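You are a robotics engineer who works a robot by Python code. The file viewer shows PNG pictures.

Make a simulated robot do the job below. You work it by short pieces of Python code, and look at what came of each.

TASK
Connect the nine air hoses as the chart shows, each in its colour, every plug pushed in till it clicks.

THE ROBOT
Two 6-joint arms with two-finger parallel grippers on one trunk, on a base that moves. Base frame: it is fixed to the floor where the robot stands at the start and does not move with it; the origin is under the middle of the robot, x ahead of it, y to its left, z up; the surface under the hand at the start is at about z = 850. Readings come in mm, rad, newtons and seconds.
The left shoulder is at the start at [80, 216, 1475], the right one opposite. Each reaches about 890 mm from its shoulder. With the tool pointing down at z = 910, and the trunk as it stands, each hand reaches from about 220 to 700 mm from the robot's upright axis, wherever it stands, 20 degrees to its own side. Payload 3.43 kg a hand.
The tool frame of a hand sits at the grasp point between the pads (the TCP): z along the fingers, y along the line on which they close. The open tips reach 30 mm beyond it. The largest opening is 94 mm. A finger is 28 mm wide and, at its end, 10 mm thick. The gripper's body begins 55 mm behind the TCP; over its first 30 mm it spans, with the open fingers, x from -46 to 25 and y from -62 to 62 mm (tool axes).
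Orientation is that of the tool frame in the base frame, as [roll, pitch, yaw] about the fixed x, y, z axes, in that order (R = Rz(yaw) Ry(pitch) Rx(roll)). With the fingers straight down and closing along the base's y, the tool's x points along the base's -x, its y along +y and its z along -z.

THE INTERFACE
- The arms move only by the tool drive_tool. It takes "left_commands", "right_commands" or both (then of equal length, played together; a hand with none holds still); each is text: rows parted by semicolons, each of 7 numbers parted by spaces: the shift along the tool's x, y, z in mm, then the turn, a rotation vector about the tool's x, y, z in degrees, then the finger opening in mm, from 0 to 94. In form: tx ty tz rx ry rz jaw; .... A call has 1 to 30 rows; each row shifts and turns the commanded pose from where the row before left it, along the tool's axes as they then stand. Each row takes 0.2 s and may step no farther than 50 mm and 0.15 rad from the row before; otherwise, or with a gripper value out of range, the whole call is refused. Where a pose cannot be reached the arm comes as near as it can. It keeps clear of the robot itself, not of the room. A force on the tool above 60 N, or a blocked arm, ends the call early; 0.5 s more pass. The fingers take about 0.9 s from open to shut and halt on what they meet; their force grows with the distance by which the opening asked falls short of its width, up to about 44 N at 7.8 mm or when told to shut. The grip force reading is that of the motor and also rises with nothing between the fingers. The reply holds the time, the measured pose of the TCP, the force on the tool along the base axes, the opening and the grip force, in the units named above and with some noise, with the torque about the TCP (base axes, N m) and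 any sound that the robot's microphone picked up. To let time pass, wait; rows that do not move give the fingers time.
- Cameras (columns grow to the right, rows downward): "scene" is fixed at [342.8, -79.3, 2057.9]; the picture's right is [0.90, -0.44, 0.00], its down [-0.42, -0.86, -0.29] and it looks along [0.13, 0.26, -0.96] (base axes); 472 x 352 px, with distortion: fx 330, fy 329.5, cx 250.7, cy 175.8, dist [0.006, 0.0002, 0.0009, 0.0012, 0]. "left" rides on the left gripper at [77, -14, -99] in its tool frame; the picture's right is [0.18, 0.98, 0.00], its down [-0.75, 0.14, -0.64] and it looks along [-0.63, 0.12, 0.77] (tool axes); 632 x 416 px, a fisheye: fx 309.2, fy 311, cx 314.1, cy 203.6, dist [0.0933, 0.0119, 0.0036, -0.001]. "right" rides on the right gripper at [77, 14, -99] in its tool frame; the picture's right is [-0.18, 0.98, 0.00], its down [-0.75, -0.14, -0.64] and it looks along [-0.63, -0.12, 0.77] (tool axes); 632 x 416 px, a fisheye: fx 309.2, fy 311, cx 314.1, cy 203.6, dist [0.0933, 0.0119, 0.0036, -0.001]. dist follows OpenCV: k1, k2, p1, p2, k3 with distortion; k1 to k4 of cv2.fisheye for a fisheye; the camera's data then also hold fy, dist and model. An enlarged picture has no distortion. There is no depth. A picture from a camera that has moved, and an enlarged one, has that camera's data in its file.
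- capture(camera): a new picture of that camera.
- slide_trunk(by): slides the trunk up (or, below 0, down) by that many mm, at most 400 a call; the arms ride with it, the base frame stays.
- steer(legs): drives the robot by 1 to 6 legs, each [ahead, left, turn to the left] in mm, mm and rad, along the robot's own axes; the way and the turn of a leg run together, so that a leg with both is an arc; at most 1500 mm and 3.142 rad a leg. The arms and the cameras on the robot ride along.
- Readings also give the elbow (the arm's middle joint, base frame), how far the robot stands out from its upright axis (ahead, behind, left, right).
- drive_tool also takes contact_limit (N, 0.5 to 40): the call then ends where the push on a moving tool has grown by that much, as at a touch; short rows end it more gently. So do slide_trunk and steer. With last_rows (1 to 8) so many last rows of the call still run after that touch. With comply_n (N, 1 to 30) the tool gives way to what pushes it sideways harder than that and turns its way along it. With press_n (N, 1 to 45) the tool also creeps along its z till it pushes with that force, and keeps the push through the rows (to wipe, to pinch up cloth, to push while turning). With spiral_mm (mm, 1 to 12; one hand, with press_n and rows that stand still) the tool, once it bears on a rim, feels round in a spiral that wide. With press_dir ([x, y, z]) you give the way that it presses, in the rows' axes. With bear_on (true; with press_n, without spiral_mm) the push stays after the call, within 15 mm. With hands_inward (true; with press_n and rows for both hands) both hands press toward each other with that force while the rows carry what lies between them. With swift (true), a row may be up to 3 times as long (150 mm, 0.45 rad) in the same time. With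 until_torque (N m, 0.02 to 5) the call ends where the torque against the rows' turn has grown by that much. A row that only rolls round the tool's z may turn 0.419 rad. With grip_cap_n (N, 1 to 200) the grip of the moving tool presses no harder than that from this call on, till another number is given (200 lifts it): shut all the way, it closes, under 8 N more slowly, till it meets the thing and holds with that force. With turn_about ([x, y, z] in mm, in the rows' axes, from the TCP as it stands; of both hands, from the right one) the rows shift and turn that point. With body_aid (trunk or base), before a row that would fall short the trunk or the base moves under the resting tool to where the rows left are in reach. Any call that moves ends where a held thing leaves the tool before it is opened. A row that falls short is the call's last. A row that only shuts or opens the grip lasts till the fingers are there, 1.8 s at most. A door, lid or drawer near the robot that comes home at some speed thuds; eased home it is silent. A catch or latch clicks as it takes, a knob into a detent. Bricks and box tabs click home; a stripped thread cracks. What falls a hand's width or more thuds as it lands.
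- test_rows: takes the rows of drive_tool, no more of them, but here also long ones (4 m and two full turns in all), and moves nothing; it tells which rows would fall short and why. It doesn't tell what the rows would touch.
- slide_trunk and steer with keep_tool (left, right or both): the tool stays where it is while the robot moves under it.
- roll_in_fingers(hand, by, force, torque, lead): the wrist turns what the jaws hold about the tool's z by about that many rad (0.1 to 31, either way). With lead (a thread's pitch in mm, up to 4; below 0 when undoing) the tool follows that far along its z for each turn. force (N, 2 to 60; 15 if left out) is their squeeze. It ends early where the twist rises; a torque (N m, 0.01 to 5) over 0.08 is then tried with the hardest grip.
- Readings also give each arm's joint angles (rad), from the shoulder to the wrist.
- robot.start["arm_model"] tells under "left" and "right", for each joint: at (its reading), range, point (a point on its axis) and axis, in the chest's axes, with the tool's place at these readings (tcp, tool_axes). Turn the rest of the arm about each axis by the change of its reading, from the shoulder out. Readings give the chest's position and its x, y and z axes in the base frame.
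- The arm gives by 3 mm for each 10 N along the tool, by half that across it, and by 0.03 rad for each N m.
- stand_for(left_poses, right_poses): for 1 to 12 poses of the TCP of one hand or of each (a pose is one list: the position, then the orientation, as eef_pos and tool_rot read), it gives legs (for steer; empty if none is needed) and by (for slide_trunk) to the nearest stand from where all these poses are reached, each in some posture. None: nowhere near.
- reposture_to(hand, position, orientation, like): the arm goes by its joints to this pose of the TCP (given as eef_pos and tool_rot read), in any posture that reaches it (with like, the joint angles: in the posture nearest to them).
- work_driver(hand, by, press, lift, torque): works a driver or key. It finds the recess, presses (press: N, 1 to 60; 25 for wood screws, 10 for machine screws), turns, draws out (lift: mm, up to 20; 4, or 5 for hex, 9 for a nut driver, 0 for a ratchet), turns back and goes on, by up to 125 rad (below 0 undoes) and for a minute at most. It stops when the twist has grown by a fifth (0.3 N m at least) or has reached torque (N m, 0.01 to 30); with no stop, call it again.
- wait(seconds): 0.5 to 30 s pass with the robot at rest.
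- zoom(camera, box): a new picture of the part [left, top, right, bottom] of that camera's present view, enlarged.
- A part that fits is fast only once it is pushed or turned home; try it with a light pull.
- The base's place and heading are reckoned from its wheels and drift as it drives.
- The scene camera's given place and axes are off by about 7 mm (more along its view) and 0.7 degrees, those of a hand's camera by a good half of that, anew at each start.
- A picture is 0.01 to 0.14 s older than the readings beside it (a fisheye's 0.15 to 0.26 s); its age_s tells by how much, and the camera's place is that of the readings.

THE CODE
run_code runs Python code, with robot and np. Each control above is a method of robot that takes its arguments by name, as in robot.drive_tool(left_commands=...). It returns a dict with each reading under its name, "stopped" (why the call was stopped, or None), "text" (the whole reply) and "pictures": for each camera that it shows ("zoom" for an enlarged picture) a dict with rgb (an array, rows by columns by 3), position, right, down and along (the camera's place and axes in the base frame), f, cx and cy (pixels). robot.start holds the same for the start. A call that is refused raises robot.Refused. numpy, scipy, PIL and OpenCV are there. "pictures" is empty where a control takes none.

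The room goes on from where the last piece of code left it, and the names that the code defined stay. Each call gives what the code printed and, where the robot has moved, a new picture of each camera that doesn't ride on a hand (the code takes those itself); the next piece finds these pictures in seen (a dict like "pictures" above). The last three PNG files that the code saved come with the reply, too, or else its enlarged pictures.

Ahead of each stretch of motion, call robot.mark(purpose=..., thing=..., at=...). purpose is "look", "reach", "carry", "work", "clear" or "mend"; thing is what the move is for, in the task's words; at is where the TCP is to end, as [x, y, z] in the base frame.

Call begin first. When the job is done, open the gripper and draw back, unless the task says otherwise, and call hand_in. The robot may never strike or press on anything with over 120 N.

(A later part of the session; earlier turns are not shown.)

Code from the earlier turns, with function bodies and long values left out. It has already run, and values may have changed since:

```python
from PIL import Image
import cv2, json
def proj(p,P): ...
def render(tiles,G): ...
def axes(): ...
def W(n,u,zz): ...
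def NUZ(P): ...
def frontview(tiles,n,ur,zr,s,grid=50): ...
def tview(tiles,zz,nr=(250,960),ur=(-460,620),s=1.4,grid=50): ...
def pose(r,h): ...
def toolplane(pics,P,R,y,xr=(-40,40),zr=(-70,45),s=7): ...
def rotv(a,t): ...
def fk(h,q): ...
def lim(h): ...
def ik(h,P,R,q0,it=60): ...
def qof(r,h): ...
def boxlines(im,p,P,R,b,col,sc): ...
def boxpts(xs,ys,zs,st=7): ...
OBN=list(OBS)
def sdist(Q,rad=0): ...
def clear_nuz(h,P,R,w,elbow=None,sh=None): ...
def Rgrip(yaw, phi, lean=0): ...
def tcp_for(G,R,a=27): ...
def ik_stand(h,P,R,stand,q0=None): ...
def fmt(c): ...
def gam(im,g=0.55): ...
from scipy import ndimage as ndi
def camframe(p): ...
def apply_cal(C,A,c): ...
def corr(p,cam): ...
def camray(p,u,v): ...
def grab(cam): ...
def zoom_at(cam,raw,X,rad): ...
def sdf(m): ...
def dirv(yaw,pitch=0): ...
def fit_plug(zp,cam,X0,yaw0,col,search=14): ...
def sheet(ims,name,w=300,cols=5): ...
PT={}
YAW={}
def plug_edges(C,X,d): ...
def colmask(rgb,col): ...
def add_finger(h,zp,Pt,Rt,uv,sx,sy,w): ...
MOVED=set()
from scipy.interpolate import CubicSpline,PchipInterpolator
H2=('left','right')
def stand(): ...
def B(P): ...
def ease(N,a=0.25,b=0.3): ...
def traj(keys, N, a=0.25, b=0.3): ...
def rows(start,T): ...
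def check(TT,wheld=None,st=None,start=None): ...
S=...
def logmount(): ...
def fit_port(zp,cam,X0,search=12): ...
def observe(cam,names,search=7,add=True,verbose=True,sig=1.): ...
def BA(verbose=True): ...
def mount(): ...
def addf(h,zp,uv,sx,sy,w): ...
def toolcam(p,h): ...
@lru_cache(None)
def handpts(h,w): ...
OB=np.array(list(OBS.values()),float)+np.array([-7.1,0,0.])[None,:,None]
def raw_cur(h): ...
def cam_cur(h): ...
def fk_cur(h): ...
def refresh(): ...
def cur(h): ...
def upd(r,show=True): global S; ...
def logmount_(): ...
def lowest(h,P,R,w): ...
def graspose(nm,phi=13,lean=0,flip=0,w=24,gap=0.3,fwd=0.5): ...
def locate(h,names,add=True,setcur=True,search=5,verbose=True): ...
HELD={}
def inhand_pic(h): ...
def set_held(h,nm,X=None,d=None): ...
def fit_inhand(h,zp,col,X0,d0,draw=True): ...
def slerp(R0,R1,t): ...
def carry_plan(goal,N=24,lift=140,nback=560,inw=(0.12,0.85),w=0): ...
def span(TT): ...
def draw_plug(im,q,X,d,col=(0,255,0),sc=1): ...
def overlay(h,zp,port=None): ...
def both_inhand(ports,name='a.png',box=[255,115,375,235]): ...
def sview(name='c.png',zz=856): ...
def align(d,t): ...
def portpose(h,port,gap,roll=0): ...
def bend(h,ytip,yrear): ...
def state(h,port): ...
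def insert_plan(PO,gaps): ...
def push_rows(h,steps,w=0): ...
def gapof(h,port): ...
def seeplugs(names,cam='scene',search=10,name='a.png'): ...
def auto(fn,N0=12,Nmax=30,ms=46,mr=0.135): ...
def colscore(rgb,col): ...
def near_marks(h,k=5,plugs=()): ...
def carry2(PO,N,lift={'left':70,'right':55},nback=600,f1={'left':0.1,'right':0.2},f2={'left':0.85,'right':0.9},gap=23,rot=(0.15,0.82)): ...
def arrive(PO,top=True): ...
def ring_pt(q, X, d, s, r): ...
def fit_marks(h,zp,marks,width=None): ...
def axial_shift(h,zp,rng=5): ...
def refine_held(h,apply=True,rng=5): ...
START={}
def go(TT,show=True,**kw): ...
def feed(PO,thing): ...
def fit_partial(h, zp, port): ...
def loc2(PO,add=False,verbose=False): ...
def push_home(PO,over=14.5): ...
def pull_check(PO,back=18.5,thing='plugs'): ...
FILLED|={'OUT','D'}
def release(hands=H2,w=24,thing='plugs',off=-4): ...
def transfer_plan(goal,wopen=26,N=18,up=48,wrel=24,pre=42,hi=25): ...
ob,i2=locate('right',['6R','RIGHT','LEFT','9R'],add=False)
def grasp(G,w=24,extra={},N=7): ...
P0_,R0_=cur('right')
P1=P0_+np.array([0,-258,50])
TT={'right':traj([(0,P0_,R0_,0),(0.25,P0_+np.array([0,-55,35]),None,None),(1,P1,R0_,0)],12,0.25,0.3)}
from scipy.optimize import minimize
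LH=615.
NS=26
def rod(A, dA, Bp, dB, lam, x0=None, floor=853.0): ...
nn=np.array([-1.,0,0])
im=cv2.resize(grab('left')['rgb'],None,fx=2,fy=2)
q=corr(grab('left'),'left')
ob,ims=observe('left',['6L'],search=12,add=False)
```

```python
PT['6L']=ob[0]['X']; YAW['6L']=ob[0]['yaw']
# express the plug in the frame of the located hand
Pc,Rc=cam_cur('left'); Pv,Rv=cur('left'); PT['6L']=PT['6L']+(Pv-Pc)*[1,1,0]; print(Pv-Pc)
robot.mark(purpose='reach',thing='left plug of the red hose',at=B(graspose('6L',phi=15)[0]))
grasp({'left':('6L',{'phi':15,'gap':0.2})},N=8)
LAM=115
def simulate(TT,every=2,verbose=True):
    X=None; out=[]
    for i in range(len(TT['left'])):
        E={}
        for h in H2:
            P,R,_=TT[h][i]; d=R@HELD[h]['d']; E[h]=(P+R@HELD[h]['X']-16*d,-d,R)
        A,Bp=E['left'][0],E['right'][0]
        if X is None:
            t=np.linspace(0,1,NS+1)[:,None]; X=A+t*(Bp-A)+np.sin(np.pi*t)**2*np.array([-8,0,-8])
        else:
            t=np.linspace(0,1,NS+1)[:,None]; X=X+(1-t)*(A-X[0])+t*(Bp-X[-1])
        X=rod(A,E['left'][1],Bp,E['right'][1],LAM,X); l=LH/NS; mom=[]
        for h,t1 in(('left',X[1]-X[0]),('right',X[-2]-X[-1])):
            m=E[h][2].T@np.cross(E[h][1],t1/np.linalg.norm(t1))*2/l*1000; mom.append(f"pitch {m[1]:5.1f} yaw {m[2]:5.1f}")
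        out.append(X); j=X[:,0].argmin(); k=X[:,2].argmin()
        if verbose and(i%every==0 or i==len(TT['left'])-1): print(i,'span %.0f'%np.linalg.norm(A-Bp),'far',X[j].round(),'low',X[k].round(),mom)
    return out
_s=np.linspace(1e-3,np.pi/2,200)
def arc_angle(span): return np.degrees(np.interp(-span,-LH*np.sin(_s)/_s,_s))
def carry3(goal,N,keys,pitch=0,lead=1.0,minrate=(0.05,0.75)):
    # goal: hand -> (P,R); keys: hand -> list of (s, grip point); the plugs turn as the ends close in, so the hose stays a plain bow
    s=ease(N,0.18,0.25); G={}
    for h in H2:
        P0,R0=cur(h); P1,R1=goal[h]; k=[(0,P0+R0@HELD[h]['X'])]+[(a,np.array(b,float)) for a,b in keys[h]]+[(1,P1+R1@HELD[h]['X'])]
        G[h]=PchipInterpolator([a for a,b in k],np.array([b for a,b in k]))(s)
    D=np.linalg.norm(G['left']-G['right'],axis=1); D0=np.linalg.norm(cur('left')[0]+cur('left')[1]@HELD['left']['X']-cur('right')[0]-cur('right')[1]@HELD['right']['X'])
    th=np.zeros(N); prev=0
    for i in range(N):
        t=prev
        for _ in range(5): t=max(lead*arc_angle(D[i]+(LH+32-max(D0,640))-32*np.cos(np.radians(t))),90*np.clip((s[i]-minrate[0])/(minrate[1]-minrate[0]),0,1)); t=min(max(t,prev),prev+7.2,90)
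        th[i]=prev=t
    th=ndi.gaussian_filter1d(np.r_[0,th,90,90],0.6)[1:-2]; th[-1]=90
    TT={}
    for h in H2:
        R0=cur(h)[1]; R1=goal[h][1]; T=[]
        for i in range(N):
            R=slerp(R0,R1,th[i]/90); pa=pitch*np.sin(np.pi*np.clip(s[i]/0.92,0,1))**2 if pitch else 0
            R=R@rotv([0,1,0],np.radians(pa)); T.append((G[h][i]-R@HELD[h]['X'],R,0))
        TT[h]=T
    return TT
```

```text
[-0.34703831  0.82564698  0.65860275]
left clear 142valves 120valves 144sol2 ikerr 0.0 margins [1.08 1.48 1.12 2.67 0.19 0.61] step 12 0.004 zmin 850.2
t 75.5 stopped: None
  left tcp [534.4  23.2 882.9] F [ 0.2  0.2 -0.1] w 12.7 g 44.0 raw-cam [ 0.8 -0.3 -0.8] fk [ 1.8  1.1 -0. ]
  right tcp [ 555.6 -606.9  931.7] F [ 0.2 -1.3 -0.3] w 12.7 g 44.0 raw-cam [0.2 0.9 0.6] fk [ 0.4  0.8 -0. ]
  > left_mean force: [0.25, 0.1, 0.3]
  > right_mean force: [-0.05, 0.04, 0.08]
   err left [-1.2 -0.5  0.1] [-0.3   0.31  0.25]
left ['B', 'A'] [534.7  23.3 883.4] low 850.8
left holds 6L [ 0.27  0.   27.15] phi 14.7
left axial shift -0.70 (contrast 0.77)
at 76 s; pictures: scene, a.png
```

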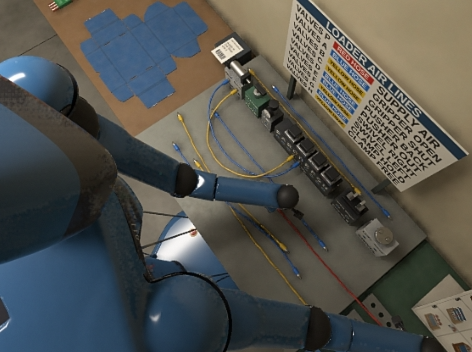

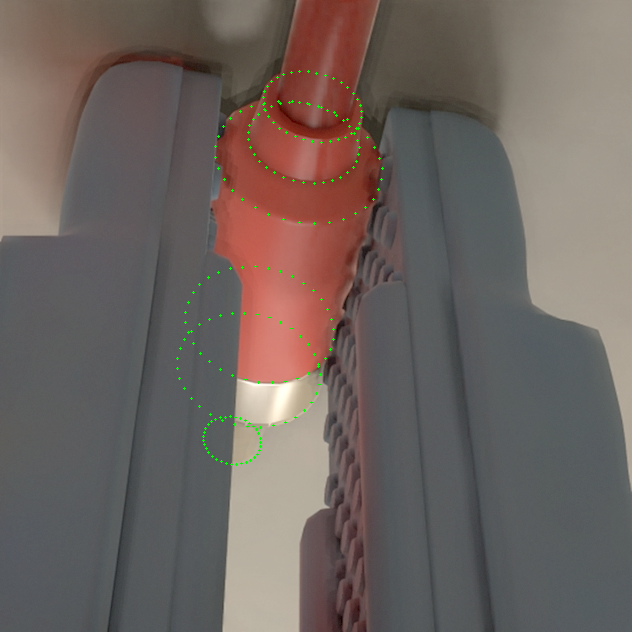

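```python
PT['wait']=PT['AIR']+np.array([0,62,0])
goal={'left':portpose('left','wait',28),'right':portpose('right','P',23)}
for nm,keys,pitch in (('low',{'left':[(0.2,(560,70,915)),(0.6,(630,290,940)),(0.88,(645,333,905))],'right':[(0.2,(570,-480,930)),(0.6,(630,0,940)),(0.88,(648,190,905))]},0),
                ('mid',{'left':[(0.2,(545,70,950)),(0.6,(560,290,1030)),(0.88,(635,333,920))],'right':[(0.2,(555,-480,960)),(0.6,(560,30,1030)),(0.88,(640,195,920))]},-15),
                ('high',{'left':[(0.2,(535,70,980)),(0.58,(510,290,1100)),(0.86,(615,333,940))],'right':[(0.2,(545,-470,990)),(0.58,(510,70,1100)),(0.86,(620,198,940))]},-30)):
    TT=carry3(goal,30,keys,pitch); print(nm); check(TT); simulate(TT)
```

```text
low
left clear 31clamp 32airtop 63airtop ikerr 0.0 margins [1.09 1.16 0.74 2.6  0.29 0.73] step 29 0.131 zmin 853.0
right clear 27valves 34valves 60airtop ikerr 0.0 margins [0.99 1.16 0.73 2.71 0.39 2.29] step 54 0.127 zmin 888.4
hands apart 39
0 span 610 far [ 531. -104.  853.] low [ 536. -317.  853.] ['pitch  -2.8 yaw  -0.9', 'pitch  -8.3 yaw   0.6']
2 span 593 far [ 490. -257.  853.] low [ 492. -304.  853.] ['pitch  -5.3 yaw  -1.1', 'pitch  -8.8 yaw   0.7']
4 span 564 far [ 462. -227.  853.] low [ 462. -251.  853.] ['pitch  -7.6 yaw  -2.1', 'pitch  -9.5 yaw   1.7']
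6 span 529 far [ 442. -209.  852.] low [ 442. -209.  852.] ['pitch  -8.9 yaw  -3.2', 'pitch -10.0 yaw   2.9']
8 span 490 far [ 429. -151.  852.] low [ 429. -151.  852.] ['pitch  -9.6 yaw  -4.2', 'pitch -10.2 yaw   4.0']
10 span 445 far [422. -75. 852.] low [422. -75. 852.] ['pitch -10.0 yaw  -4.6', 'pitch -10.4 yaw   4.5']
12 span 397 far [419.   7. 852.] low [419.   7. 852.] ['pitch -10.3 yaw  -4.7', 'pitch -10.5 yaw   4.7']
14 span 345 far [412.  84. 852.] low [412.  84. 852.] ['pitch -10.2 yaw  -2.6', 'pitch -10.2 yaw   2.6']
16 span 294 far [404. 142. 852.] low [404. 142. 852.] ['pitch -10.0 yaw  -0.4', 'pitch -10.0 yaw   0.4']
18 span 242 far [393. 185. 852.] low [393. 185. 852.] ['pitch  -9.5 yaw   1.5', 'pitch  -9.5 yaw  -1.6']
20 span 193 far [383. 224. 852.] low [383. 224. 852.] ['pitch  -8.8 yaw   3.2', 'pitch  -8.8 yaw  -3.3']
22 span 155 far [378. 252. 852.] low [378. 252. 852.] ['pitch  -8.1 yaw   4.4', 'pitch  -8.1 yaw  -4.5']
24 span 140 far [380. 260. 853.] low [383. 284. 853.] ['pitch  -7.6 yaw   4.8', 'pitch  -7.6 yaw  -5.0']
26 span 134 far [386. 262. 853.] low [399. 307. 853.] ['pitch  -7.3 yaw   4.9', 'pitch  -7.3 yaw  -5.2']
28 span 133 far [391. 262. 853.] low [403. 307. 853.] ['pitch  -7.1 yaw   5.0', 'pitch  -7.1 yaw  -5.2']
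29 span 133 far [391. 262. 853.] low [404. 307. 853.] ['pitch  -7.1 yaw   4.9', 'pitch  -7.1 yaw  -5.2']
mid
left clear 31clamp 32airtop 63airtop ikerr 0.0 margins [1.09 0.89 0.26 2.46 0.2  0.73] step 30 0.135 zmin 854.2
right clear 27valves 34valves 60airtop ikerr 0.0 margins [0.99 0.9  0.28 2.62 0.26 2.29] step 59 0.132 zmin 888.4
hands apart 39
0 span 610 far [531. -81. 855.] low [ 536. -294.  853.] ['pitch  -3.0 yaw  -1.1', 'pitch  -8.4 yaw   0.7']
2 span 594 far [ 497. -234.  853.] low [ 498. -281.  853.] ['pitch  -6.2 yaw  -2.0', 'pitch  -9.2 yaw   1.6']
4 span 565 far [ 473. -227.  852.] low [ 473. -227.  852.] ['pitch  -8.7 yaw  -3.6', 'pitch -10.1 yaw   3.2']
6 span 529 far [ 455. -185.  853.] low [ 456. -208.  852.] ['pitch -10.0 yaw  -5.3', 'pitch -10.7 yaw   5.0']
8 span 485 far [ 438. -125.  853.] low [ 439. -148.  852.] ['pitch -10.9 yaw  -6.1', 'pitch -11.2 yaw   5.9']
10 span 433 far [427. -68. 852.] low [427. -68. 852.] ['pitch -11.9 yaw  -6.4', 'pitch -11.9 yaw   6.3']
12 span 375 far [417.  19. 852.] low [417.  19. 852.] ['pitch -12.5 yaw  -5.1', 'pitch -12.5 yaw   5.1']
14 span 315 far [402.  98. 852.] low [402.  98. 852.] ['pitch -12.4 yaw  -2.0', 'pitch -12.4 yaw   1.9']
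16 span 263 far [390. 157. 852.] low [390. 157. 852.] ['pitch -12.5 yaw   0.3', 'pitch -12.5 yaw  -0.3']
18 span 218 far [374. 198. 852.] low [374. 198. 852.] ['pitch -11.9 yaw   2.3', 'pitch -11.8 yaw  -2.3']
20 span 176 far [362. 233. 852.] low [362. 233. 852.] ['pitch -10.4 yaw   3.8', 'pitch -10.4 yaw  -3.9']
22 span 147 far [366. 255. 852.] low [366. 255. 852.] ['pitch  -9.1 yaw   4.7', 'pitch  -9.1 yaw  -4.9']
24 span 136 far [377. 260. 852.] low [377. 260. 852.] ['pitch  -8.2 yaw   4.9', 'pitch  -8.3 yaw  -5.2']
26 span 133 far [386. 262. 853.] low [388. 285. 853.] ['pitch  -7.5 yaw   4.9', 'pitch  -7.6 yaw  -5.2']
28 span 133 far [390. 262. 853.] low [403. 307. 853.] ['pitch  -7.1 yaw   5.0', 'pitch  -7.2 yaw  -5.2']
29 span 133 far [391. 262. 853.] low [404. 307. 853.] ['pitch  -7.1 yaw   4.9', 'pitch  -7.1 yaw  -5.2']
high
left clear 31clamp 32airtop 63airtop ikerr 32.8 margins [1.01 0.65 0.   2.26 0.13 0.73] step 37 0.148 zmin 855.2
right clear 27valves 34valves 60airtop ikerr 0.0 margins [0.95 0.66 0.04 2.35 0.19 2.25] step 68 0.145 zmin 888.4
hands apart 39
0 span 610 far [531. -81. 855.] low [ 536. -294.  853.] ['pitch  -3.2 yaw  -1.1', 'pitch  -8.4 yaw   0.7']
2 span 593 far [ 500. -210.  853.] low [ 501. -257.  853.] ['pitch  -6.8 yaw  -2.5', 'pitch  -9.6 yaw   2.0']
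4 span 560 far [ 481. -201.  854.] low [ 481. -225.  853.] ['pitch  -9.5 yaw  -5.1', 'pitch -10.7 yaw   4.6']
6 span 520 far [ 467. -156.  858.] low [ 467. -203.  854.] ['pitch -10.8 yaw  -7.3', 'pitch -11.3 yaw   7.0']
8 span 466 far [ 447. -112.  859.] low [ 447. -136.  858.] ['pitch -11.3 yaw  -7.1', 'pitch -11.5 yaw   7.0']
10 span 398 far [430. -44. 861.] low [430. -44. 861.] ['pitch -12.0 yaw  -5.9', 'pitch -12.0 yaw   5.9']
12 span 325 far [418.  53. 865.] low [418.  53. 865.] ['pitch -12.6 yaw  -3.7', 'pitch -12.6 yaw   3.7']
14 span 258 far [407. 136. 867.] low [407. 136. 867.] ['pitch -13.0 yaw  -0.8', 'pitch -13.0 yaw   0.8']
16 span 214 far [397. 186. 867.] low [397. 186. 867.] ['pitch -13.9 yaw   1.1', 'pitch -13.9 yaw  -1.1']
18 span 180 far [383. 220. 852.] low [383. 220. 852.] ['pitch -13.3 yaw   3.0', 'pitch -13.3 yaw  -3.1']
20 span 153 far [352. 246. 851.] low [352. 246. 851.] ['pitch -10.9 yaw   4.5', 'pitch -10.9 yaw  -4.7']
22 span 137 far [354. 260. 852.] low [354. 260. 852.] ['pitch  -9.5 yaw   5.0', 'pitch  -9.6 yaw  -5.2']
24 span 134 far [369. 261. 852.] low [369. 261. 852.] ['pitch  -8.7 yaw   5.0', 'pitch  -8.7 yaw  -5.3']
26 span 133 far [382. 262. 853.] low [385. 285. 853.] ['pitch  -7.7 yaw   5.0', 'pitch  -7.8 yaw  -5.2']
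28 span 133 far [390. 262. 853.] low [403. 307. 853.] ['pitch  -7.2 yaw   5.0', 'pitch  -7.2 yaw  -5.2']
29 span 133 far [391. 262. 853.] low [404. 307. 853.] ['pitch  -7.1 yaw   4.9', 'pitch  -7.1 yaw  -5.2']
at 76 s; pictures: none, as the robot has not moved
```

```python
def gp(h,P,R): return P+R@HELD[h]['X']
def pose_at(h,G,R): return (np.array(G,float)-R@HELD[h]['X'],R)
def noseup(R,a): return R@rotv([0,1,0],-np.radians(a))
def carry3(goal,N,keys,pitch=lambda s:0,lead=1.0,minrate=(0.05,0.75),a=0.18,b=0.25):
    s=ease(N,a,b); G={}
    for h in H2:
        k=[(0,gp(h,*cur(h)))]+[(x,np.array(y,float)) for x,y in keys[h]]+[(1,gp(h,*goal[h]))]
        G[h]=PchipInterpolator([x for x,y in k],np.array([y for x,y in k]))(s)
    D=np.linalg.norm(G['left']-G['right'],axis=1); D0=np.linalg.norm(gp('left',*cur('left'))-gp('right',*cur('right')))
    th=np.zeros(N); prev=0
    for i in range(N):
        t=prev
        for _ in range(5): t=max(lead*arc_angle(D[i]+(LH+32-max(D0,640))-32*np.cos(np.radians(t))),90*np.clip((s[i]-minrate[0])/(minrate[1]-minrate[0]),0,1)); t=min(max(t,prev),prev+7.2,90)
        th[i]=prev=t
    th=ndi.gaussian_filter1d(np.r_[0,th,90,90],0.6)[1:-2]; th[-1]=90
    return {h:[(*pose_at(h,G[h][i],noseup(slerp(cur(h)[1],goal[h][1],th[i]/90),pitch(s[i]))),0) for i in range(N)] for h in H2}
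def stage2(start,goal,keys,N,a=0.2,b=0.3):
    s=ease(N,a,b); TT={}
    for h in goal:
        k=[(0,gp(h,*start[h]))]+[(x,np.array(y,float)) for x,y in keys[h]]+[(1,gp(h,*goal[h]))]
        G=PchipInterpolator([x for x,y in k],np.array([y for x,y in k]))(s)
        TT[h]=[(*pose_at(h,G[i],slerp(start[h][1],goal[h][1],min(1,s[i]/0.85))),0) for i in range(N)]
    return TT
top={'left':pose_at('left',(565,335,1125),goal['left'][1]),'right':pose_at('right',(565,170,1125),goal['right'][1])}
TA=carry3(top,28,{'left':[(0.2,(555,65,985)),(0.55,(575,200,1105))],'right':[(0.2,(565,-490,995)),(0.55,(578,-170,1105))]},pitch=lambda s:32*np.sin(np.pi/2*min(1,s/0.7))**2,a=0.2,b=0.2)
st={h:TA[h][-1][:2] for h in H2}
TB=stage2(st,goal,{'left':[(0.35,(572,335,1040)),(0.75,(622,333,935))],'right':[(0.35,(574,180,1040)),(0.75,(626,196,935))]},13)
TT={h:TA[h]+TB[h] for h in H2}; print(check(TT)); o=simulate(TT)
```

```text
left clear 31clamp 32airtop 63airtop ikerr 0.0 margins [1.09 0.84 0.02 2.39 0.11 0.73] step 30 0.136 zmin 855.4
right clear 27valves 34valves 60airtop ikerr 0.0 margins [0.87 0.89 0.09 2.22 0.31 2.22] step 42 0.133 zmin 888.4
hands apart 39
True
0 span 610 far [531. -81. 855.] low [ 536. -294.  853.] ['pitch  -3.3 yaw  -1.1', 'pitch  -8.5 yaw   0.7']
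2 span 593 far [ 508. -209.  853.] low [ 509. -257.  852.] ['pitch  -7.1 yaw  -2.9', 'pitch  -9.9 yaw   2.4']
4 span 564 far [ 503. -180.  861.] low [ 503. -227.  856.] ['pitch -10.6 yaw  -6.7', 'pitch -11.8 yaw   6.4']
6 span 530 far [ 486. -164.  878.] low [ 487. -211.  875.] ['pitch -11.6 yaw  -7.9', 'pitch -12.0 yaw   7.6']
8 span 494 far [ 476. -138.  893.] low [ 476. -162.  892.] ['pitch -12.0 yaw  -8.5', 'pitch -12.1 yaw   8.4']
10 span 454 far [473. -81. 907.] low [ 473. -104.  906.] ['pitch -12.3 yaw  -8.4', 'pitch -12.3 yaw   8.3']
12 span 414 far [475. -45. 914.] low [475. -45. 914.] ['pitch -12.6 yaw  -7.8', 'pitch -12.5 yaw   7.8']
14 span 374 far [478.  10. 912.] low [478.  10. 912.] ['pitch -12.6 yaw  -6.3', 'pitch -12.5 yaw   6.4']
16 span 333 far [479.  58. 901.] low [479.  58. 901.] ['pitch -12.3 yaw  -4.2', 'pitch -12.3 yaw   4.2']
18 span 294 far [477. 105. 894.] low [477. 105. 894.] ['pitch -12.3 yaw  -2.3', 'pitch -12.3 yaw   2.3']
20 span 255 far [474. 150. 888.] low [474. 150. 888.] ['pitch -12.4 yaw  -0.6', 'pitch -12.4 yaw   0.6']
22 span 218 far [470. 193. 884.] low [470. 193. 884.] ['pitch -12.4 yaw   0.9', 'pitch -12.4 yaw  -0.9']
24 span 186 far [466. 229. 880.] low [466. 229. 880.] ['pitch -12.5 yaw   2.1', 'pitch -12.5 yaw  -2.1']
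26 span 168 far [464. 250. 878.] low [464. 250. 878.] ['pitch -12.4 yaw   2.8', 'pitch -12.4 yaw  -2.8']
28 span 164 far [462. 253. 872.] low [462. 253. 872.] ['pitch -12.6 yaw   2.9', 'pitch -12.6 yaw  -2.9']
30 span 160 far [429. 255. 852.] low [429. 255. 852.] ['pitch -11.8 yaw   3.8', 'pitch -11.8 yaw  -3.8']
32 span 154 far [376. 257. 851.] low [376. 257. 851.] ['pitch -10.0 yaw   4.5', 'pitch -10.0 yaw  -4.6']
34 span 145 far [357. 259. 852.] low [357. 259. 852.] ['pitch  -8.9 yaw   4.8', 'pitch  -9.0 yaw  -4.9']
36 span 137 far [365. 261. 852.] low [365. 261. 852.] ['pitch  -8.4 yaw   4.9', 'pitch  -8.4 yaw  -5.2']
38 span 134 far [382. 262. 853.] low [385. 285. 853.] ['pitch  -7.7 yaw   5.0', 'pitch  -7.8 yaw  -5.2']
40 span 133 far [391. 262. 853.] low [404. 307. 853.] ['pitch  -7.1 yaw   4.9', 'pitch  -7.1 yaw  -5.2']
at 76 s; pictures: none, as the robot has not moved
```

```python
keys={'left':[(0.2,(585,60,965)),(0.55,(640,195,1040)),(0.88,(648,328,935))],'right':[(0.2,(610,-470,985)),(0.55,(645,-135,1040)),(0.88,(650,165,940))]}
TT=carry3(goal,30,keys,pitch=lambda s:15*np.sin(np.pi*min(1,s/0.95))**2,a=0.15,b=0.22)
print(check(TT)); o=simulate(TT)
```

```text
left clear 31clamp 32airtop 63airtop ikerr 0.0 margins [1.1  1.18 0.49 2.47 0.2  0.73] step 24 0.135 zmin 855.5
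right clear 27valves 34valves 60airtop ikerr 0.0 margins [1.   1.17 0.48 2.7  0.33 2.29] step 43 0.131 zmin 888.4
hands apart 39
True
0 span 609 far [ 531. -128.  853.] low [ 536. -317.  853.] ['pitch  -3.3 yaw  -0.7', 'pitch  -8.5 yaw   0.4']
2 span 583 far [ 499. -231.  853.] low [ 500. -278.  853.] ['pitch  -7.0 yaw  -0.7', 'pitch -10.0 yaw   0.2']
4 span 545 far [ 498. -199.  853.] low [ 498. -223.  852.] ['pitch  -9.8 yaw  -2.6', 'pitch -11.4 yaw   1.7']
6 span 506 far [ 501. -161.  855.] low [ 502. -209.  853.] ['pitch -11.4 yaw  -4.6', 'pitch -12.3 yaw   3.8']
8 span 467 far [ 507. -115.  856.] low [ 508. -162.  853.] ['pitch -12.7 yaw  -6.5', 'pitch -13.0 yaw   5.8']
10 span 430 far [515. -61. 862.] low [ 516. -108.  857.] ['pitch -13.8 yaw  -7.9', 'pitch -13.9 yaw   7.4']
12 span 391 far [520. -27. 861.] low [520. -51. 859.] ['pitch -14.6 yaw  -7.4', 'pitch -14.5 yaw   7.3']
14 span 349 far [521.   5. 853.] low [521.   5. 853.] ['pitch -15.0 yaw  -5.1', 'pitch -14.9 yaw   5.1']
16 span 307 far [501.  59. 852.] low [501.  59. 852.] ['pitch -13.9 yaw  -2.2', 'pitch -13.9 yaw   2.1']
18 span 264 far [465. 118. 852.] low [465. 118. 852.] ['pitch -12.3 yaw   0.4', 'pitch -12.3 yaw  -0.5']
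20 span 223 far [430. 175. 852.] low [430. 175. 852.] ['pitch -10.9 yaw   2.1', 'pitch -11.1 yaw  -2.3']
22 span 186 far [405. 222. 852.] low [405. 222. 852.] ['pitch  -9.8 yaw   3.4', 'pitch -10.1 yaw  -3.6']
24 span 157 far [392. 248. 852.] low [392. 248. 852.] ['pitch  -8.9 yaw   4.4', 'pitch  -9.1 yaw  -4.5']
26 span 140 far [390. 259. 852.] low [390. 259. 852.] ['pitch  -7.9 yaw   4.8', 'pitch  -8.1 yaw  -5.0']
28 span 133 far [391. 262. 853.] low [403. 307. 853.] ['pitch  -7.2 yaw   4.9', 'pitch  -7.3 yaw  -5.2']
29 span 133 far [391. 262. 853.] low [404. 307. 853.] ['pitch  -7.1 yaw   4.9', 'pitch  -7.1 yaw  -5.2']
at 76 s; pictures: none, as the robot has not moved
```

```python
keys={'left':[(0.2,(578,60,975)),(0.55,(622,195,1085)),(0.88,(645,328,945))],'right':[(0.2,(598,-470,995)),(0.55,(626,-125,1085)),(0.88,(648,168,948))]}
TT=carry3(goal,30,keys,pitch=lambda s:28*np.sin(np.pi*min(1,s/0.97))**1.5,a=0.15,b=0.22)
ok=check(TT); o=simulate(TT,3)
assert ok
print(robot.test_rows(**{h+'_commands':rows(cur(h),T) for h,T in TT.items()})['text'])
robot.mark(purpose='carry',thing='red hose to VALVES P and SUPPLY AIR',at=B(TT['right'][-1][0]))
go(TT)
PO={'right':'P'}
refine_held('left'); refine_held('right'); loc2(PO,add=True); both_inhand({'left':None,'right':'P'}); sview()
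Image.fromarray(np.hstack([grab(h)['rgb'] for h in H2])).save('b.png')
```

```text
left clear 31clamp 32airtop 63airtop ikerr 0.0 margins [1.07 1.04 0.29 2.29 0.18 0.73] step 27 0.142 zmin 855.7
right clear 27valves 34valves 60airtop ikerr 0.0 margins [1.   1.02 0.26 2.6  0.43 2.29] step 44 0.139 zmin 888.4
hands apart 39
0 span 609 far [ 531. -128.  853.] low [ 536. -317.  853.] ['pitch  -3.3 yaw  -0.7', 'pitch  -8.5 yaw   0.4']
3 span 565 far [ 495. -216.  853.] low [ 495. -240.  852.] ['pitch  -7.9 yaw  -1.7', 'pitch -10.2 yaw   1.1']
6 span 506 far [ 504. -160.  855.] low [ 505. -208.  853.] ['pitch -10.2 yaw  -5.5', 'pitch -11.0 yaw   4.8']
9 span 445 far [510. -86. 871.] low [ 510. -133.  866.] ['pitch -11.5 yaw  -7.6', 'pitch -11.7 yaw   7.1']
12 span 384 far [516. -23. 883.] low [516. -46. 882.] ['pitch -12.6 yaw  -6.9', 'pitch -12.5 yaw   6.8']
15 span 318 far [520.  37. 875.] low [520.  37. 875.] ['pitch -13.2 yaw  -3.5', 'pitch -13.1 yaw   3.5']
18 span 255 far [489. 123. 852.] low [489. 123. 852.] ['pitch -12.1 yaw   0.3', 'pitch -12.1 yaw  -0.4']
21 span 197 far [419. 204. 852.] low [419. 204. 852.] ['pitch  -9.5 yaw   3.1', 'pitch  -9.7 yaw  -3.2']
24 span 155 far [392. 249. 852.] low [392. 249. 852.] ['pitch  -8.7 yaw   4.4', 'pitch  -8.8 yaw  -4.6']
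27 span 135 far [390. 261. 853.] low [393. 284. 853.] ['pitch  -7.6 yaw   4.9', 'pitch  -7.7 yaw  -5.2']
29 span 133 far [391. 262. 853.] low [404. 307. 853.] ['pitch  -7.1 yaw   4.9', 'pitch  -7.1 yaw  -5.2']
every row is in reach
t 81.9 stopped: None
  left tcp [655.7 331.1 922. ] F [ 0.6 -0.7 -0.4] w 12.7 g 44.3 raw-cam [ 0.   0.  -0.1] fk [0.6 0.3 0.8]
  right tcp [655.1 201.6 919.8] F [ 0.5 -0.1 -0.1] w 12.7 g 44.3 raw-cam [-1.3  0.   0. ] fk [ 0.1 -0.3  1. ]
   err left [ 2.3 -1.6  0.4] [ 0.37 -0.13 -0.02]
   err right [-3.4  1.4 -1.1] [ 0.23 -0.31  0.22]
left axial shift -0.15 (contrast 0.81)
right axial shift 0.10 (contrast 0.73)
right ['B', 'AIR', 'E'] own ring (array([ 0.24, -0.11]), 34) right P gap 26.0 tip off u 0.4 z -0.6 ang [0.3 0.3]
at 82 s; pictures: scene, a.png, c.png, b.png
```

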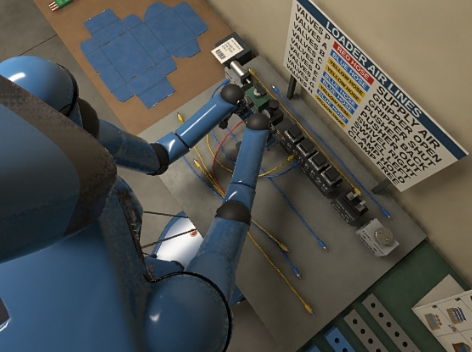

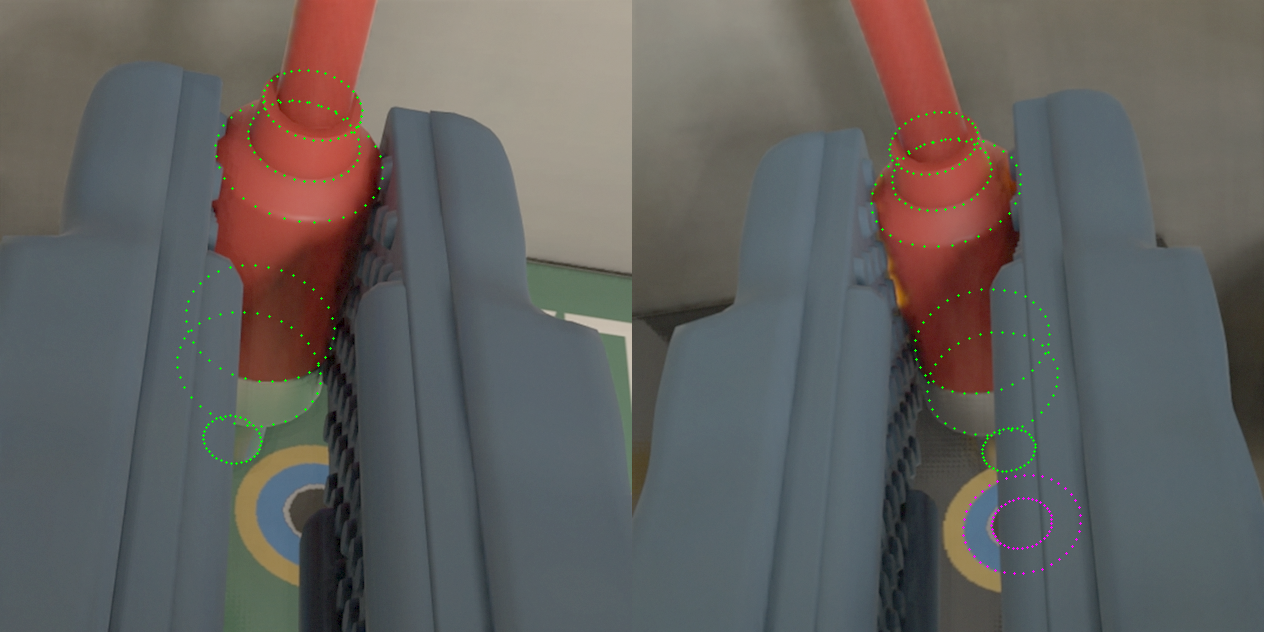

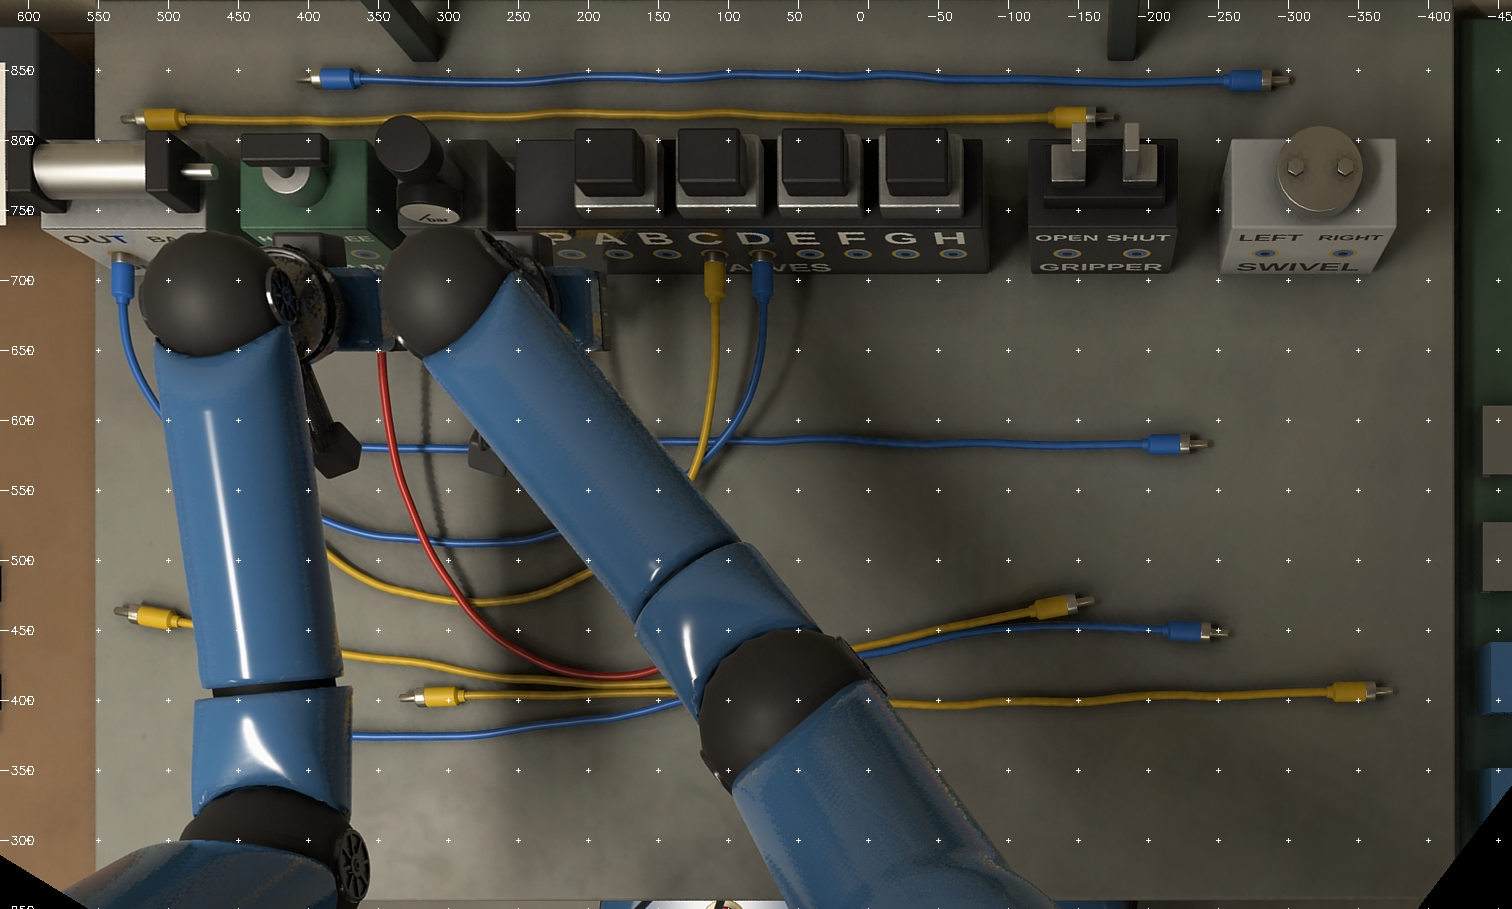

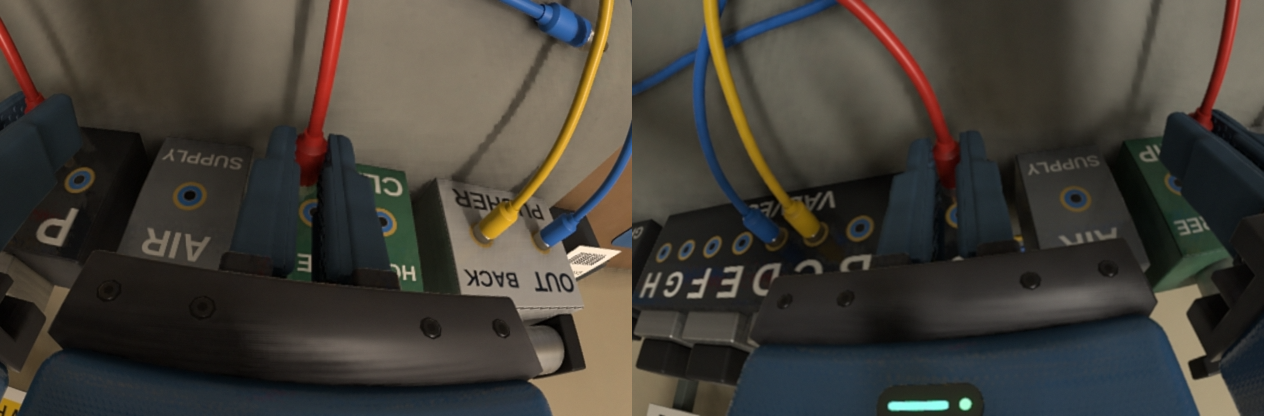

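```python
def tipview(PO,name='a.png'):
    ims=[]
    for h in H2:
        if h in PO:
            q=toolcam(grab(h),h); uv=proj(q,HELD[h]['X']+24*HELD[h]['d']); b=[int(uv[0]-24),int(uv[1]-22),int(uv[0]+24),int(uv[1]+26)]
            zp=robot.zoom(camera=h,box=b)['pictures']['zoom']; ims.append(overlay(h,zp,PO[h])); print(h,'px per mm',round(zp['f']/165,1))
    Image.fromarray(np.hstack(ims)).save(name)
tipview({'left':None,'right':'P'})
```

```text
left px per mm 14.3
right px per mm 14.3
at 82 s; pictures: a.png
```

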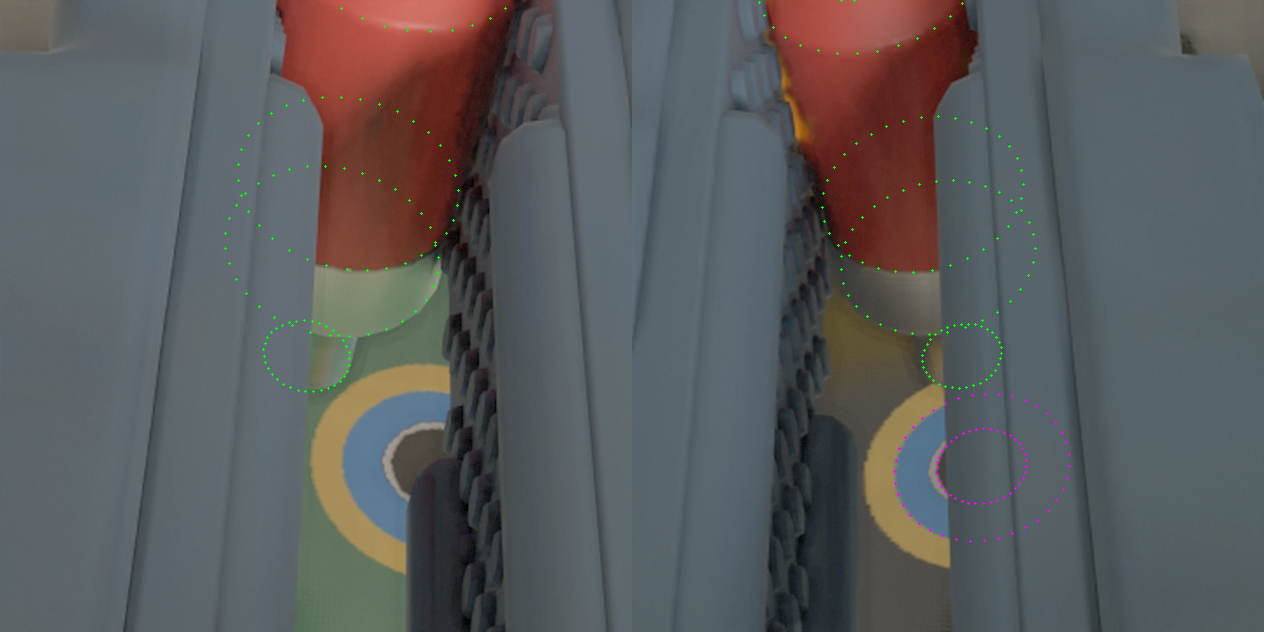

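```python
def feed(PO,thing):
    robot.mark(purpose='work',thing=thing,at=B(portpose(list(PO)[0],PO[list(PO)[0]],0)[0]))
    TT=insert_plan(PO,[21,18,15.5,13,10,7,4]); check(TT)
    r=go(TT,contact_limit=5); loc2(PO); both_inhand(PO,'a.png'); return r
def seat(PO,thing,over=14.5):
    g={h:gapof(h,PO[h]) for h in PO}
    if max(g.values())>10.5: print('not both in the hole',g); return False
    n,r=push_home(PO,over)
    if n==len(PO) and not r['stopped'] and all(abs(gapof(h,PO[h]))<1.2 for h in PO):
        f=pull_check(PO,back=over+4,thing=thing); print(f)
        ok=all(v>1.5 for v in f.values()) and all(abs(gapof(h,PO[h]))<1.2 for h in PO)
        if ok: FILLED.update(PO.values())
        return ok
    both_inhand(PO,'a.png'); return False
feed(PO,'push the red plug into VALVES P')
print(seat(PO,'red plug',over=12))
```

```text
right clear 8valves 15valves 46airtop ikerr 0.0 margins [1.18 1.56 0.81 2.71 0.7  2.29] step 5 0.008 zmin 888.4
t 84.3 stopped: stopped in row 7 (right hand): the force on the tool changed by as much as was asked; the commanded pose now lies on the row's line, as far along as the tool got
  left tcp [655.6 330.9 922. ] F [-1.4 -0.1 -0.3] w 12.7 g 43.9 raw-cam [-0.2 -0.  -0. ] fk [0.6 1.3 0.9]
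  right tcp [673.1 200.9 920.7] F [2.2 0.7 0. ] w 12.7 g 44.1 raw-cam [-0.1  0.  -0.2] fk [ 0.1  0.1 -0.3]
  > stopped in row 7 (right hand): the force on the tool changed by as much as was asked; the commanded pose now lies on the row's line, as far along as the tool got
   err right [-4.2  0.7 -0.1] [-0.17 -0.08  0.22]
right ['B', 'AIR', 'FREE', 'E'] own ring (array([ 0.13, -0.16]), 24) right P gap 7.8 tip off u 0.2 z -0.1 ang [0.3 0.1]
t 86.1 stopped: None
  left tcp [651.9 331.7 924.1] F [ 1.   0.1 -0.1] w 12.7 g 44.7 raw-cam [ 0.   0.8 -0.2] fk [1.  0.7 1.5]
  right tcp [682.1 201.2 920.7] F [-23.9  -0.3   5.6] w 12.7 g 44.2 raw-cam [ 0.3 -1.   0. ] fk [-0.6 -0.1  0.8]
  > left_mean force: [0.02, 0.03, -0.49]
  > right_mean force: [-21.07, -5.02, 3.95]
  > heard: snap
   err right [-11.2   0.9   0. ] [-0.27  1.2   0.11]
right ['B', 'AIR', 'FREE', 'E'] own ring None right P gap -0.5 tip off u 0.3 z -0.6 ang [ 0.4 -1.1]
snaps 1
t 87.4 stopped: None
  left tcp [656.7 331.4 921.5] F [-0.  -0.2 -0.4] w 12.7 g 43.6 raw-cam [-0.9  0.6  0.3] fk [ 1.7 -0.   1.5]
  right tcp [681.8 200.7 920.8] F [ 8.2  0.7 -2. ] w 12.7 g 44.4 raw-cam [-0.5  0.   0.2] fk [-0.1 -1.2 -0.7]
  > left_mean force: [0.05, -0.29, -0.47]
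  > right_mean force: [7.61, 2.23, -0.87]
   err right [15.5  0.2 -0.1] [ 0.25 -1.6  -0.09]
right ['B', 'AIR', 'FREE', 'E'] own ring None right P gap -0.5 tip off u 0.3 z -0.2 ang [0.4 0.5]
{'right': np.float64(7.89943745320054)}
True
at 87 s; pictures: scene, a.png
```

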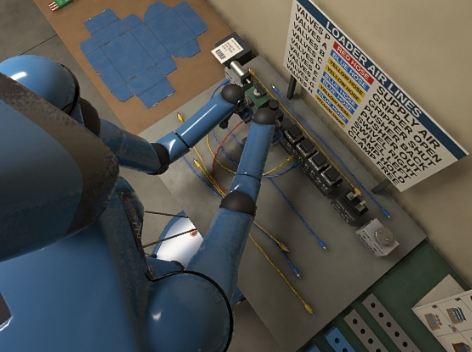

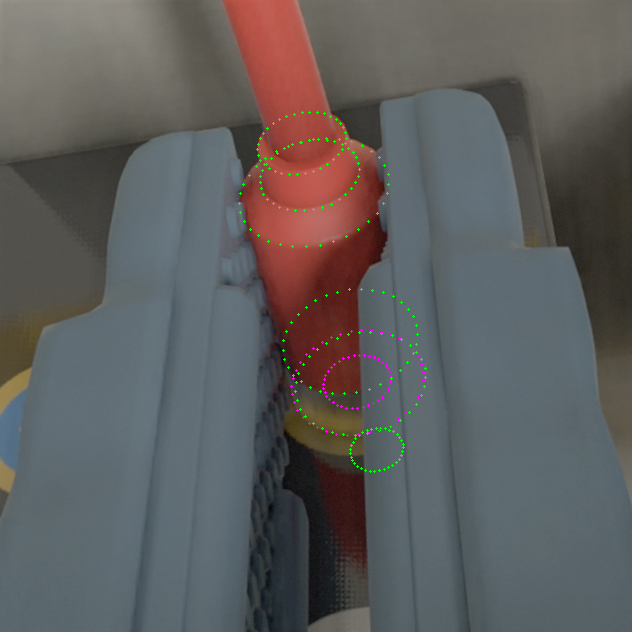

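```python
release(('right',),thing='red plug')
PO={'left':'AIR'}
def plan(N):
    TT=transfer_plan({'right':graspose('5R')},N=N); P0_,R0_=cur('left'); P1,R1=portpose('left','AIR',23)
    TT['left']=traj([(0,P0_,R0_,0),(0.3,P0_,R0_,0),(0.85,P1+[-1,0,0],R1,0),(1,P1,R1,0)],N); return TT
TT=auto(plan); assert check(TT)
robot.mark(purpose='carry',thing='red plug to SUPPLY AIR (right hand on to the next blue hose)',at=B(TT['left'][-1][0]))
go(TT)
refine_held('left'); loc2(PO,add=True); tipview(PO)
```

```text
t 89.3 stopped: None
  left tcp [655.  331.  923.5] F [-0.6  0.   0.4] w 12.7 g 44.0 raw-cam [ 0.3 -0.1 -1.4] fk [-0.4  1.5 -0.2]
  right tcp [680.5 201.2 920.4] F [ 0.5 -1.   0.6] w 23.6 g 0.1 raw-cam [-0.1 -0.7 -1. ] fk [ 0.  -0.3  1.5]
  > left_mean force: [0.15, -0.29, -0.28]
  > right_mean force: [-0.15, -0.11, 0.04]
rows 19
right clear 8valves 15valves 49airtop ikerr 0.0 margins [1.17 1.22 0.79 2.63 0.22 1.5 ] step 44 0.118 zmin 891.2
left clear 26air 20airtop 49airtop ikerr 0.0 margins [1.77 1.28 1.   2.85 0.58 2.91] step 11 0.001 zmin 889.1
hands apart 33
t 93.4 stopped: None
  left tcp [659.5 270.8 921. ] F [ 0.6 -0.7  0.2] w 12.7 g 44.0 raw-cam [0.4 0.3 0.4] fk [-1.   0.9  0.9]
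  right tcp [ 580.4 -197.1  925. ] F [-0.6  0.3 -0.5] w 25.9 g 0.0 raw-cam [ 0.3  0.1 -0.7] fk [-1.2  0.7  0.1]
   err right [-2.4 -0.6  1.4] [-0.07  0.43 -0.22]
   err left [ 0.8  0.1 -0.6] [0.03 0.22 0.01]
left axial shift -0.00 (contrast 0.72)
left ['FREE', 'A', 'HOLD', 'B'] own ring (array([-0.05, -0.09]), 37) left AIR gap 22.3 tip off u -0.3 z -0.6 ang [ 0.1 -0.3]
left px per mm 14.3
at 94 s; pictures: scene, a.png
```

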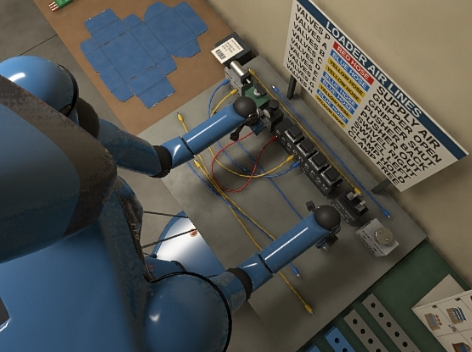

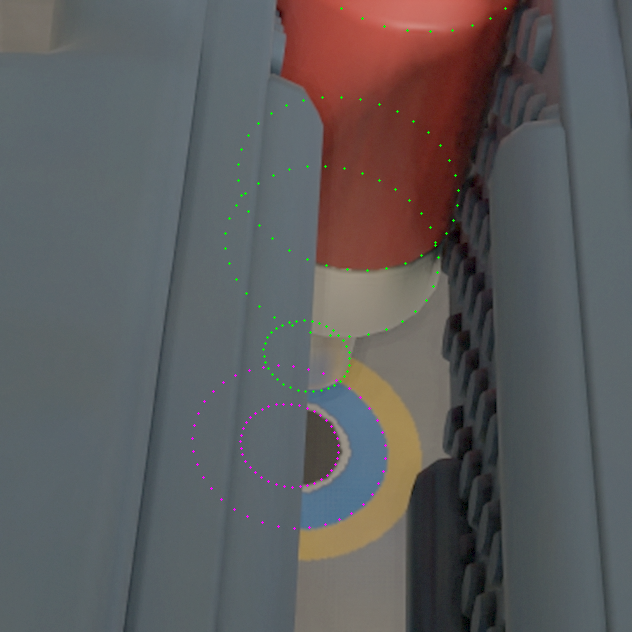

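```python
def setobs(name,box):
    global OB
    if name in OBN: OB[OBN.index(name)]=box
    else: OBN.append(name); OB=np.concatenate([OB,[np.array(box,float)]])
setobs('airtop',((716,754),(252,290),(947,1012))); setobs('gauge',((706,730),(252,290),(947,987)))
feed(PO,'push the red plug into SUPPLY AIR')
print(seat(PO,'red plug',over=12))
sview()
```

```text
left clear 7air 13airtop 48airtop ikerr 0.0 margins [1.81 1.29 1.03 2.85 0.58 2.94] step 3 0.004 zmin 889.1
t 95.7 stopped: stopped in row 7 (left hand): the force on the tool changed by as much as was asked; the commanded pose now lies on the row's line, as far along as the tool got
  left tcp [673.7 270.7 920.9] F [0.6 0.4 1.4] w 12.7 g 44.4 raw-cam [ 0.9  0.3 -0.3] fk [-1.3  1.3  0.3]
  right tcp [ 580.2 -197.   925.3] F [-0.   0.5  1. ] w 25.9 g 0.1 raw-cam [ 0.4  0.2 -0.6] fk [-1.1  0.7  0.5]
  > stopped in row 7 (left hand): the force on the tool changed by as much as was asked; the commanded pose now lies on the row's line, as far along as the tool got
   err left [-3.9 -0.1 -0.7] [-0.2   0.15  0.02]
left ['FREE', 'A', 'HOLD', 'B'] own ring (array([-0.06, -0.14]), 25) left AIR gap 7.8 tip off u 0.2 z -0.4 ang [ 0.1 -0.2]
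t 97.5 stopped: None
  left tcp [683.3 271.7 922.1] F [-22.5   1.6   2.6] w 12.7 g 44.5 raw-cam [-0.3 -0.1 -0.2] fk [-0.8 -0.3 -0.1]
  right tcp [ 577.8 -196.9  926.8] F [-0.5 -0.2  0. ] w 25.9 g 0.1 raw-cam [0.3 0.8 0.4] fk [-0.5  0.3  0.3]
  > left_mean force: [-20.25, -2.83, 1.46]
  > right_mean force: [0.38, -0.65, -0.16]
  > heard: snap
   err left [-10.4   0.6   0.8] [0.38 0.87 0.1 ]
left ['FREE', 'A', 'HOLD', 'B'] own ring None left AIR gap -1.1 tip off u 0.4 z -0.7 ang [ 0.2 -1. ]
snaps 1
t 98.8 stopped: None
  left tcp [681.4 271.  920.7] F [ 8.   0.7 -3.6] w 12.7 g 43.8 raw-cam [ 0.1 -0.1  0.5] fk [-0.2  0.7 -0.4]
  right tcp [ 582.4 -197.7  924.7] F [ 0.2 -0.2 -0.3] w 25.9 g 0.1 raw-cam [0.7 0.1 0.4] fk [-1.3  1.  -0.3]
  > left_mean force: [7.3, 2.38, -3.3]
  > right_mean force: [0.15, 0.26, 0.31]
   err left [14.3 -0.  -0.9] [-0.12 -1.58  0.03]
left ['FREE', 'A', 'HOLD', 'B'] own ring None left AIR gap -0.9 tip off u 0.2 z -0.5 ang [0.2 0.5]
{'left': np.float64(7.624838830687467)}
True
at 99 s; pictures: scene, a.png, c.png
```

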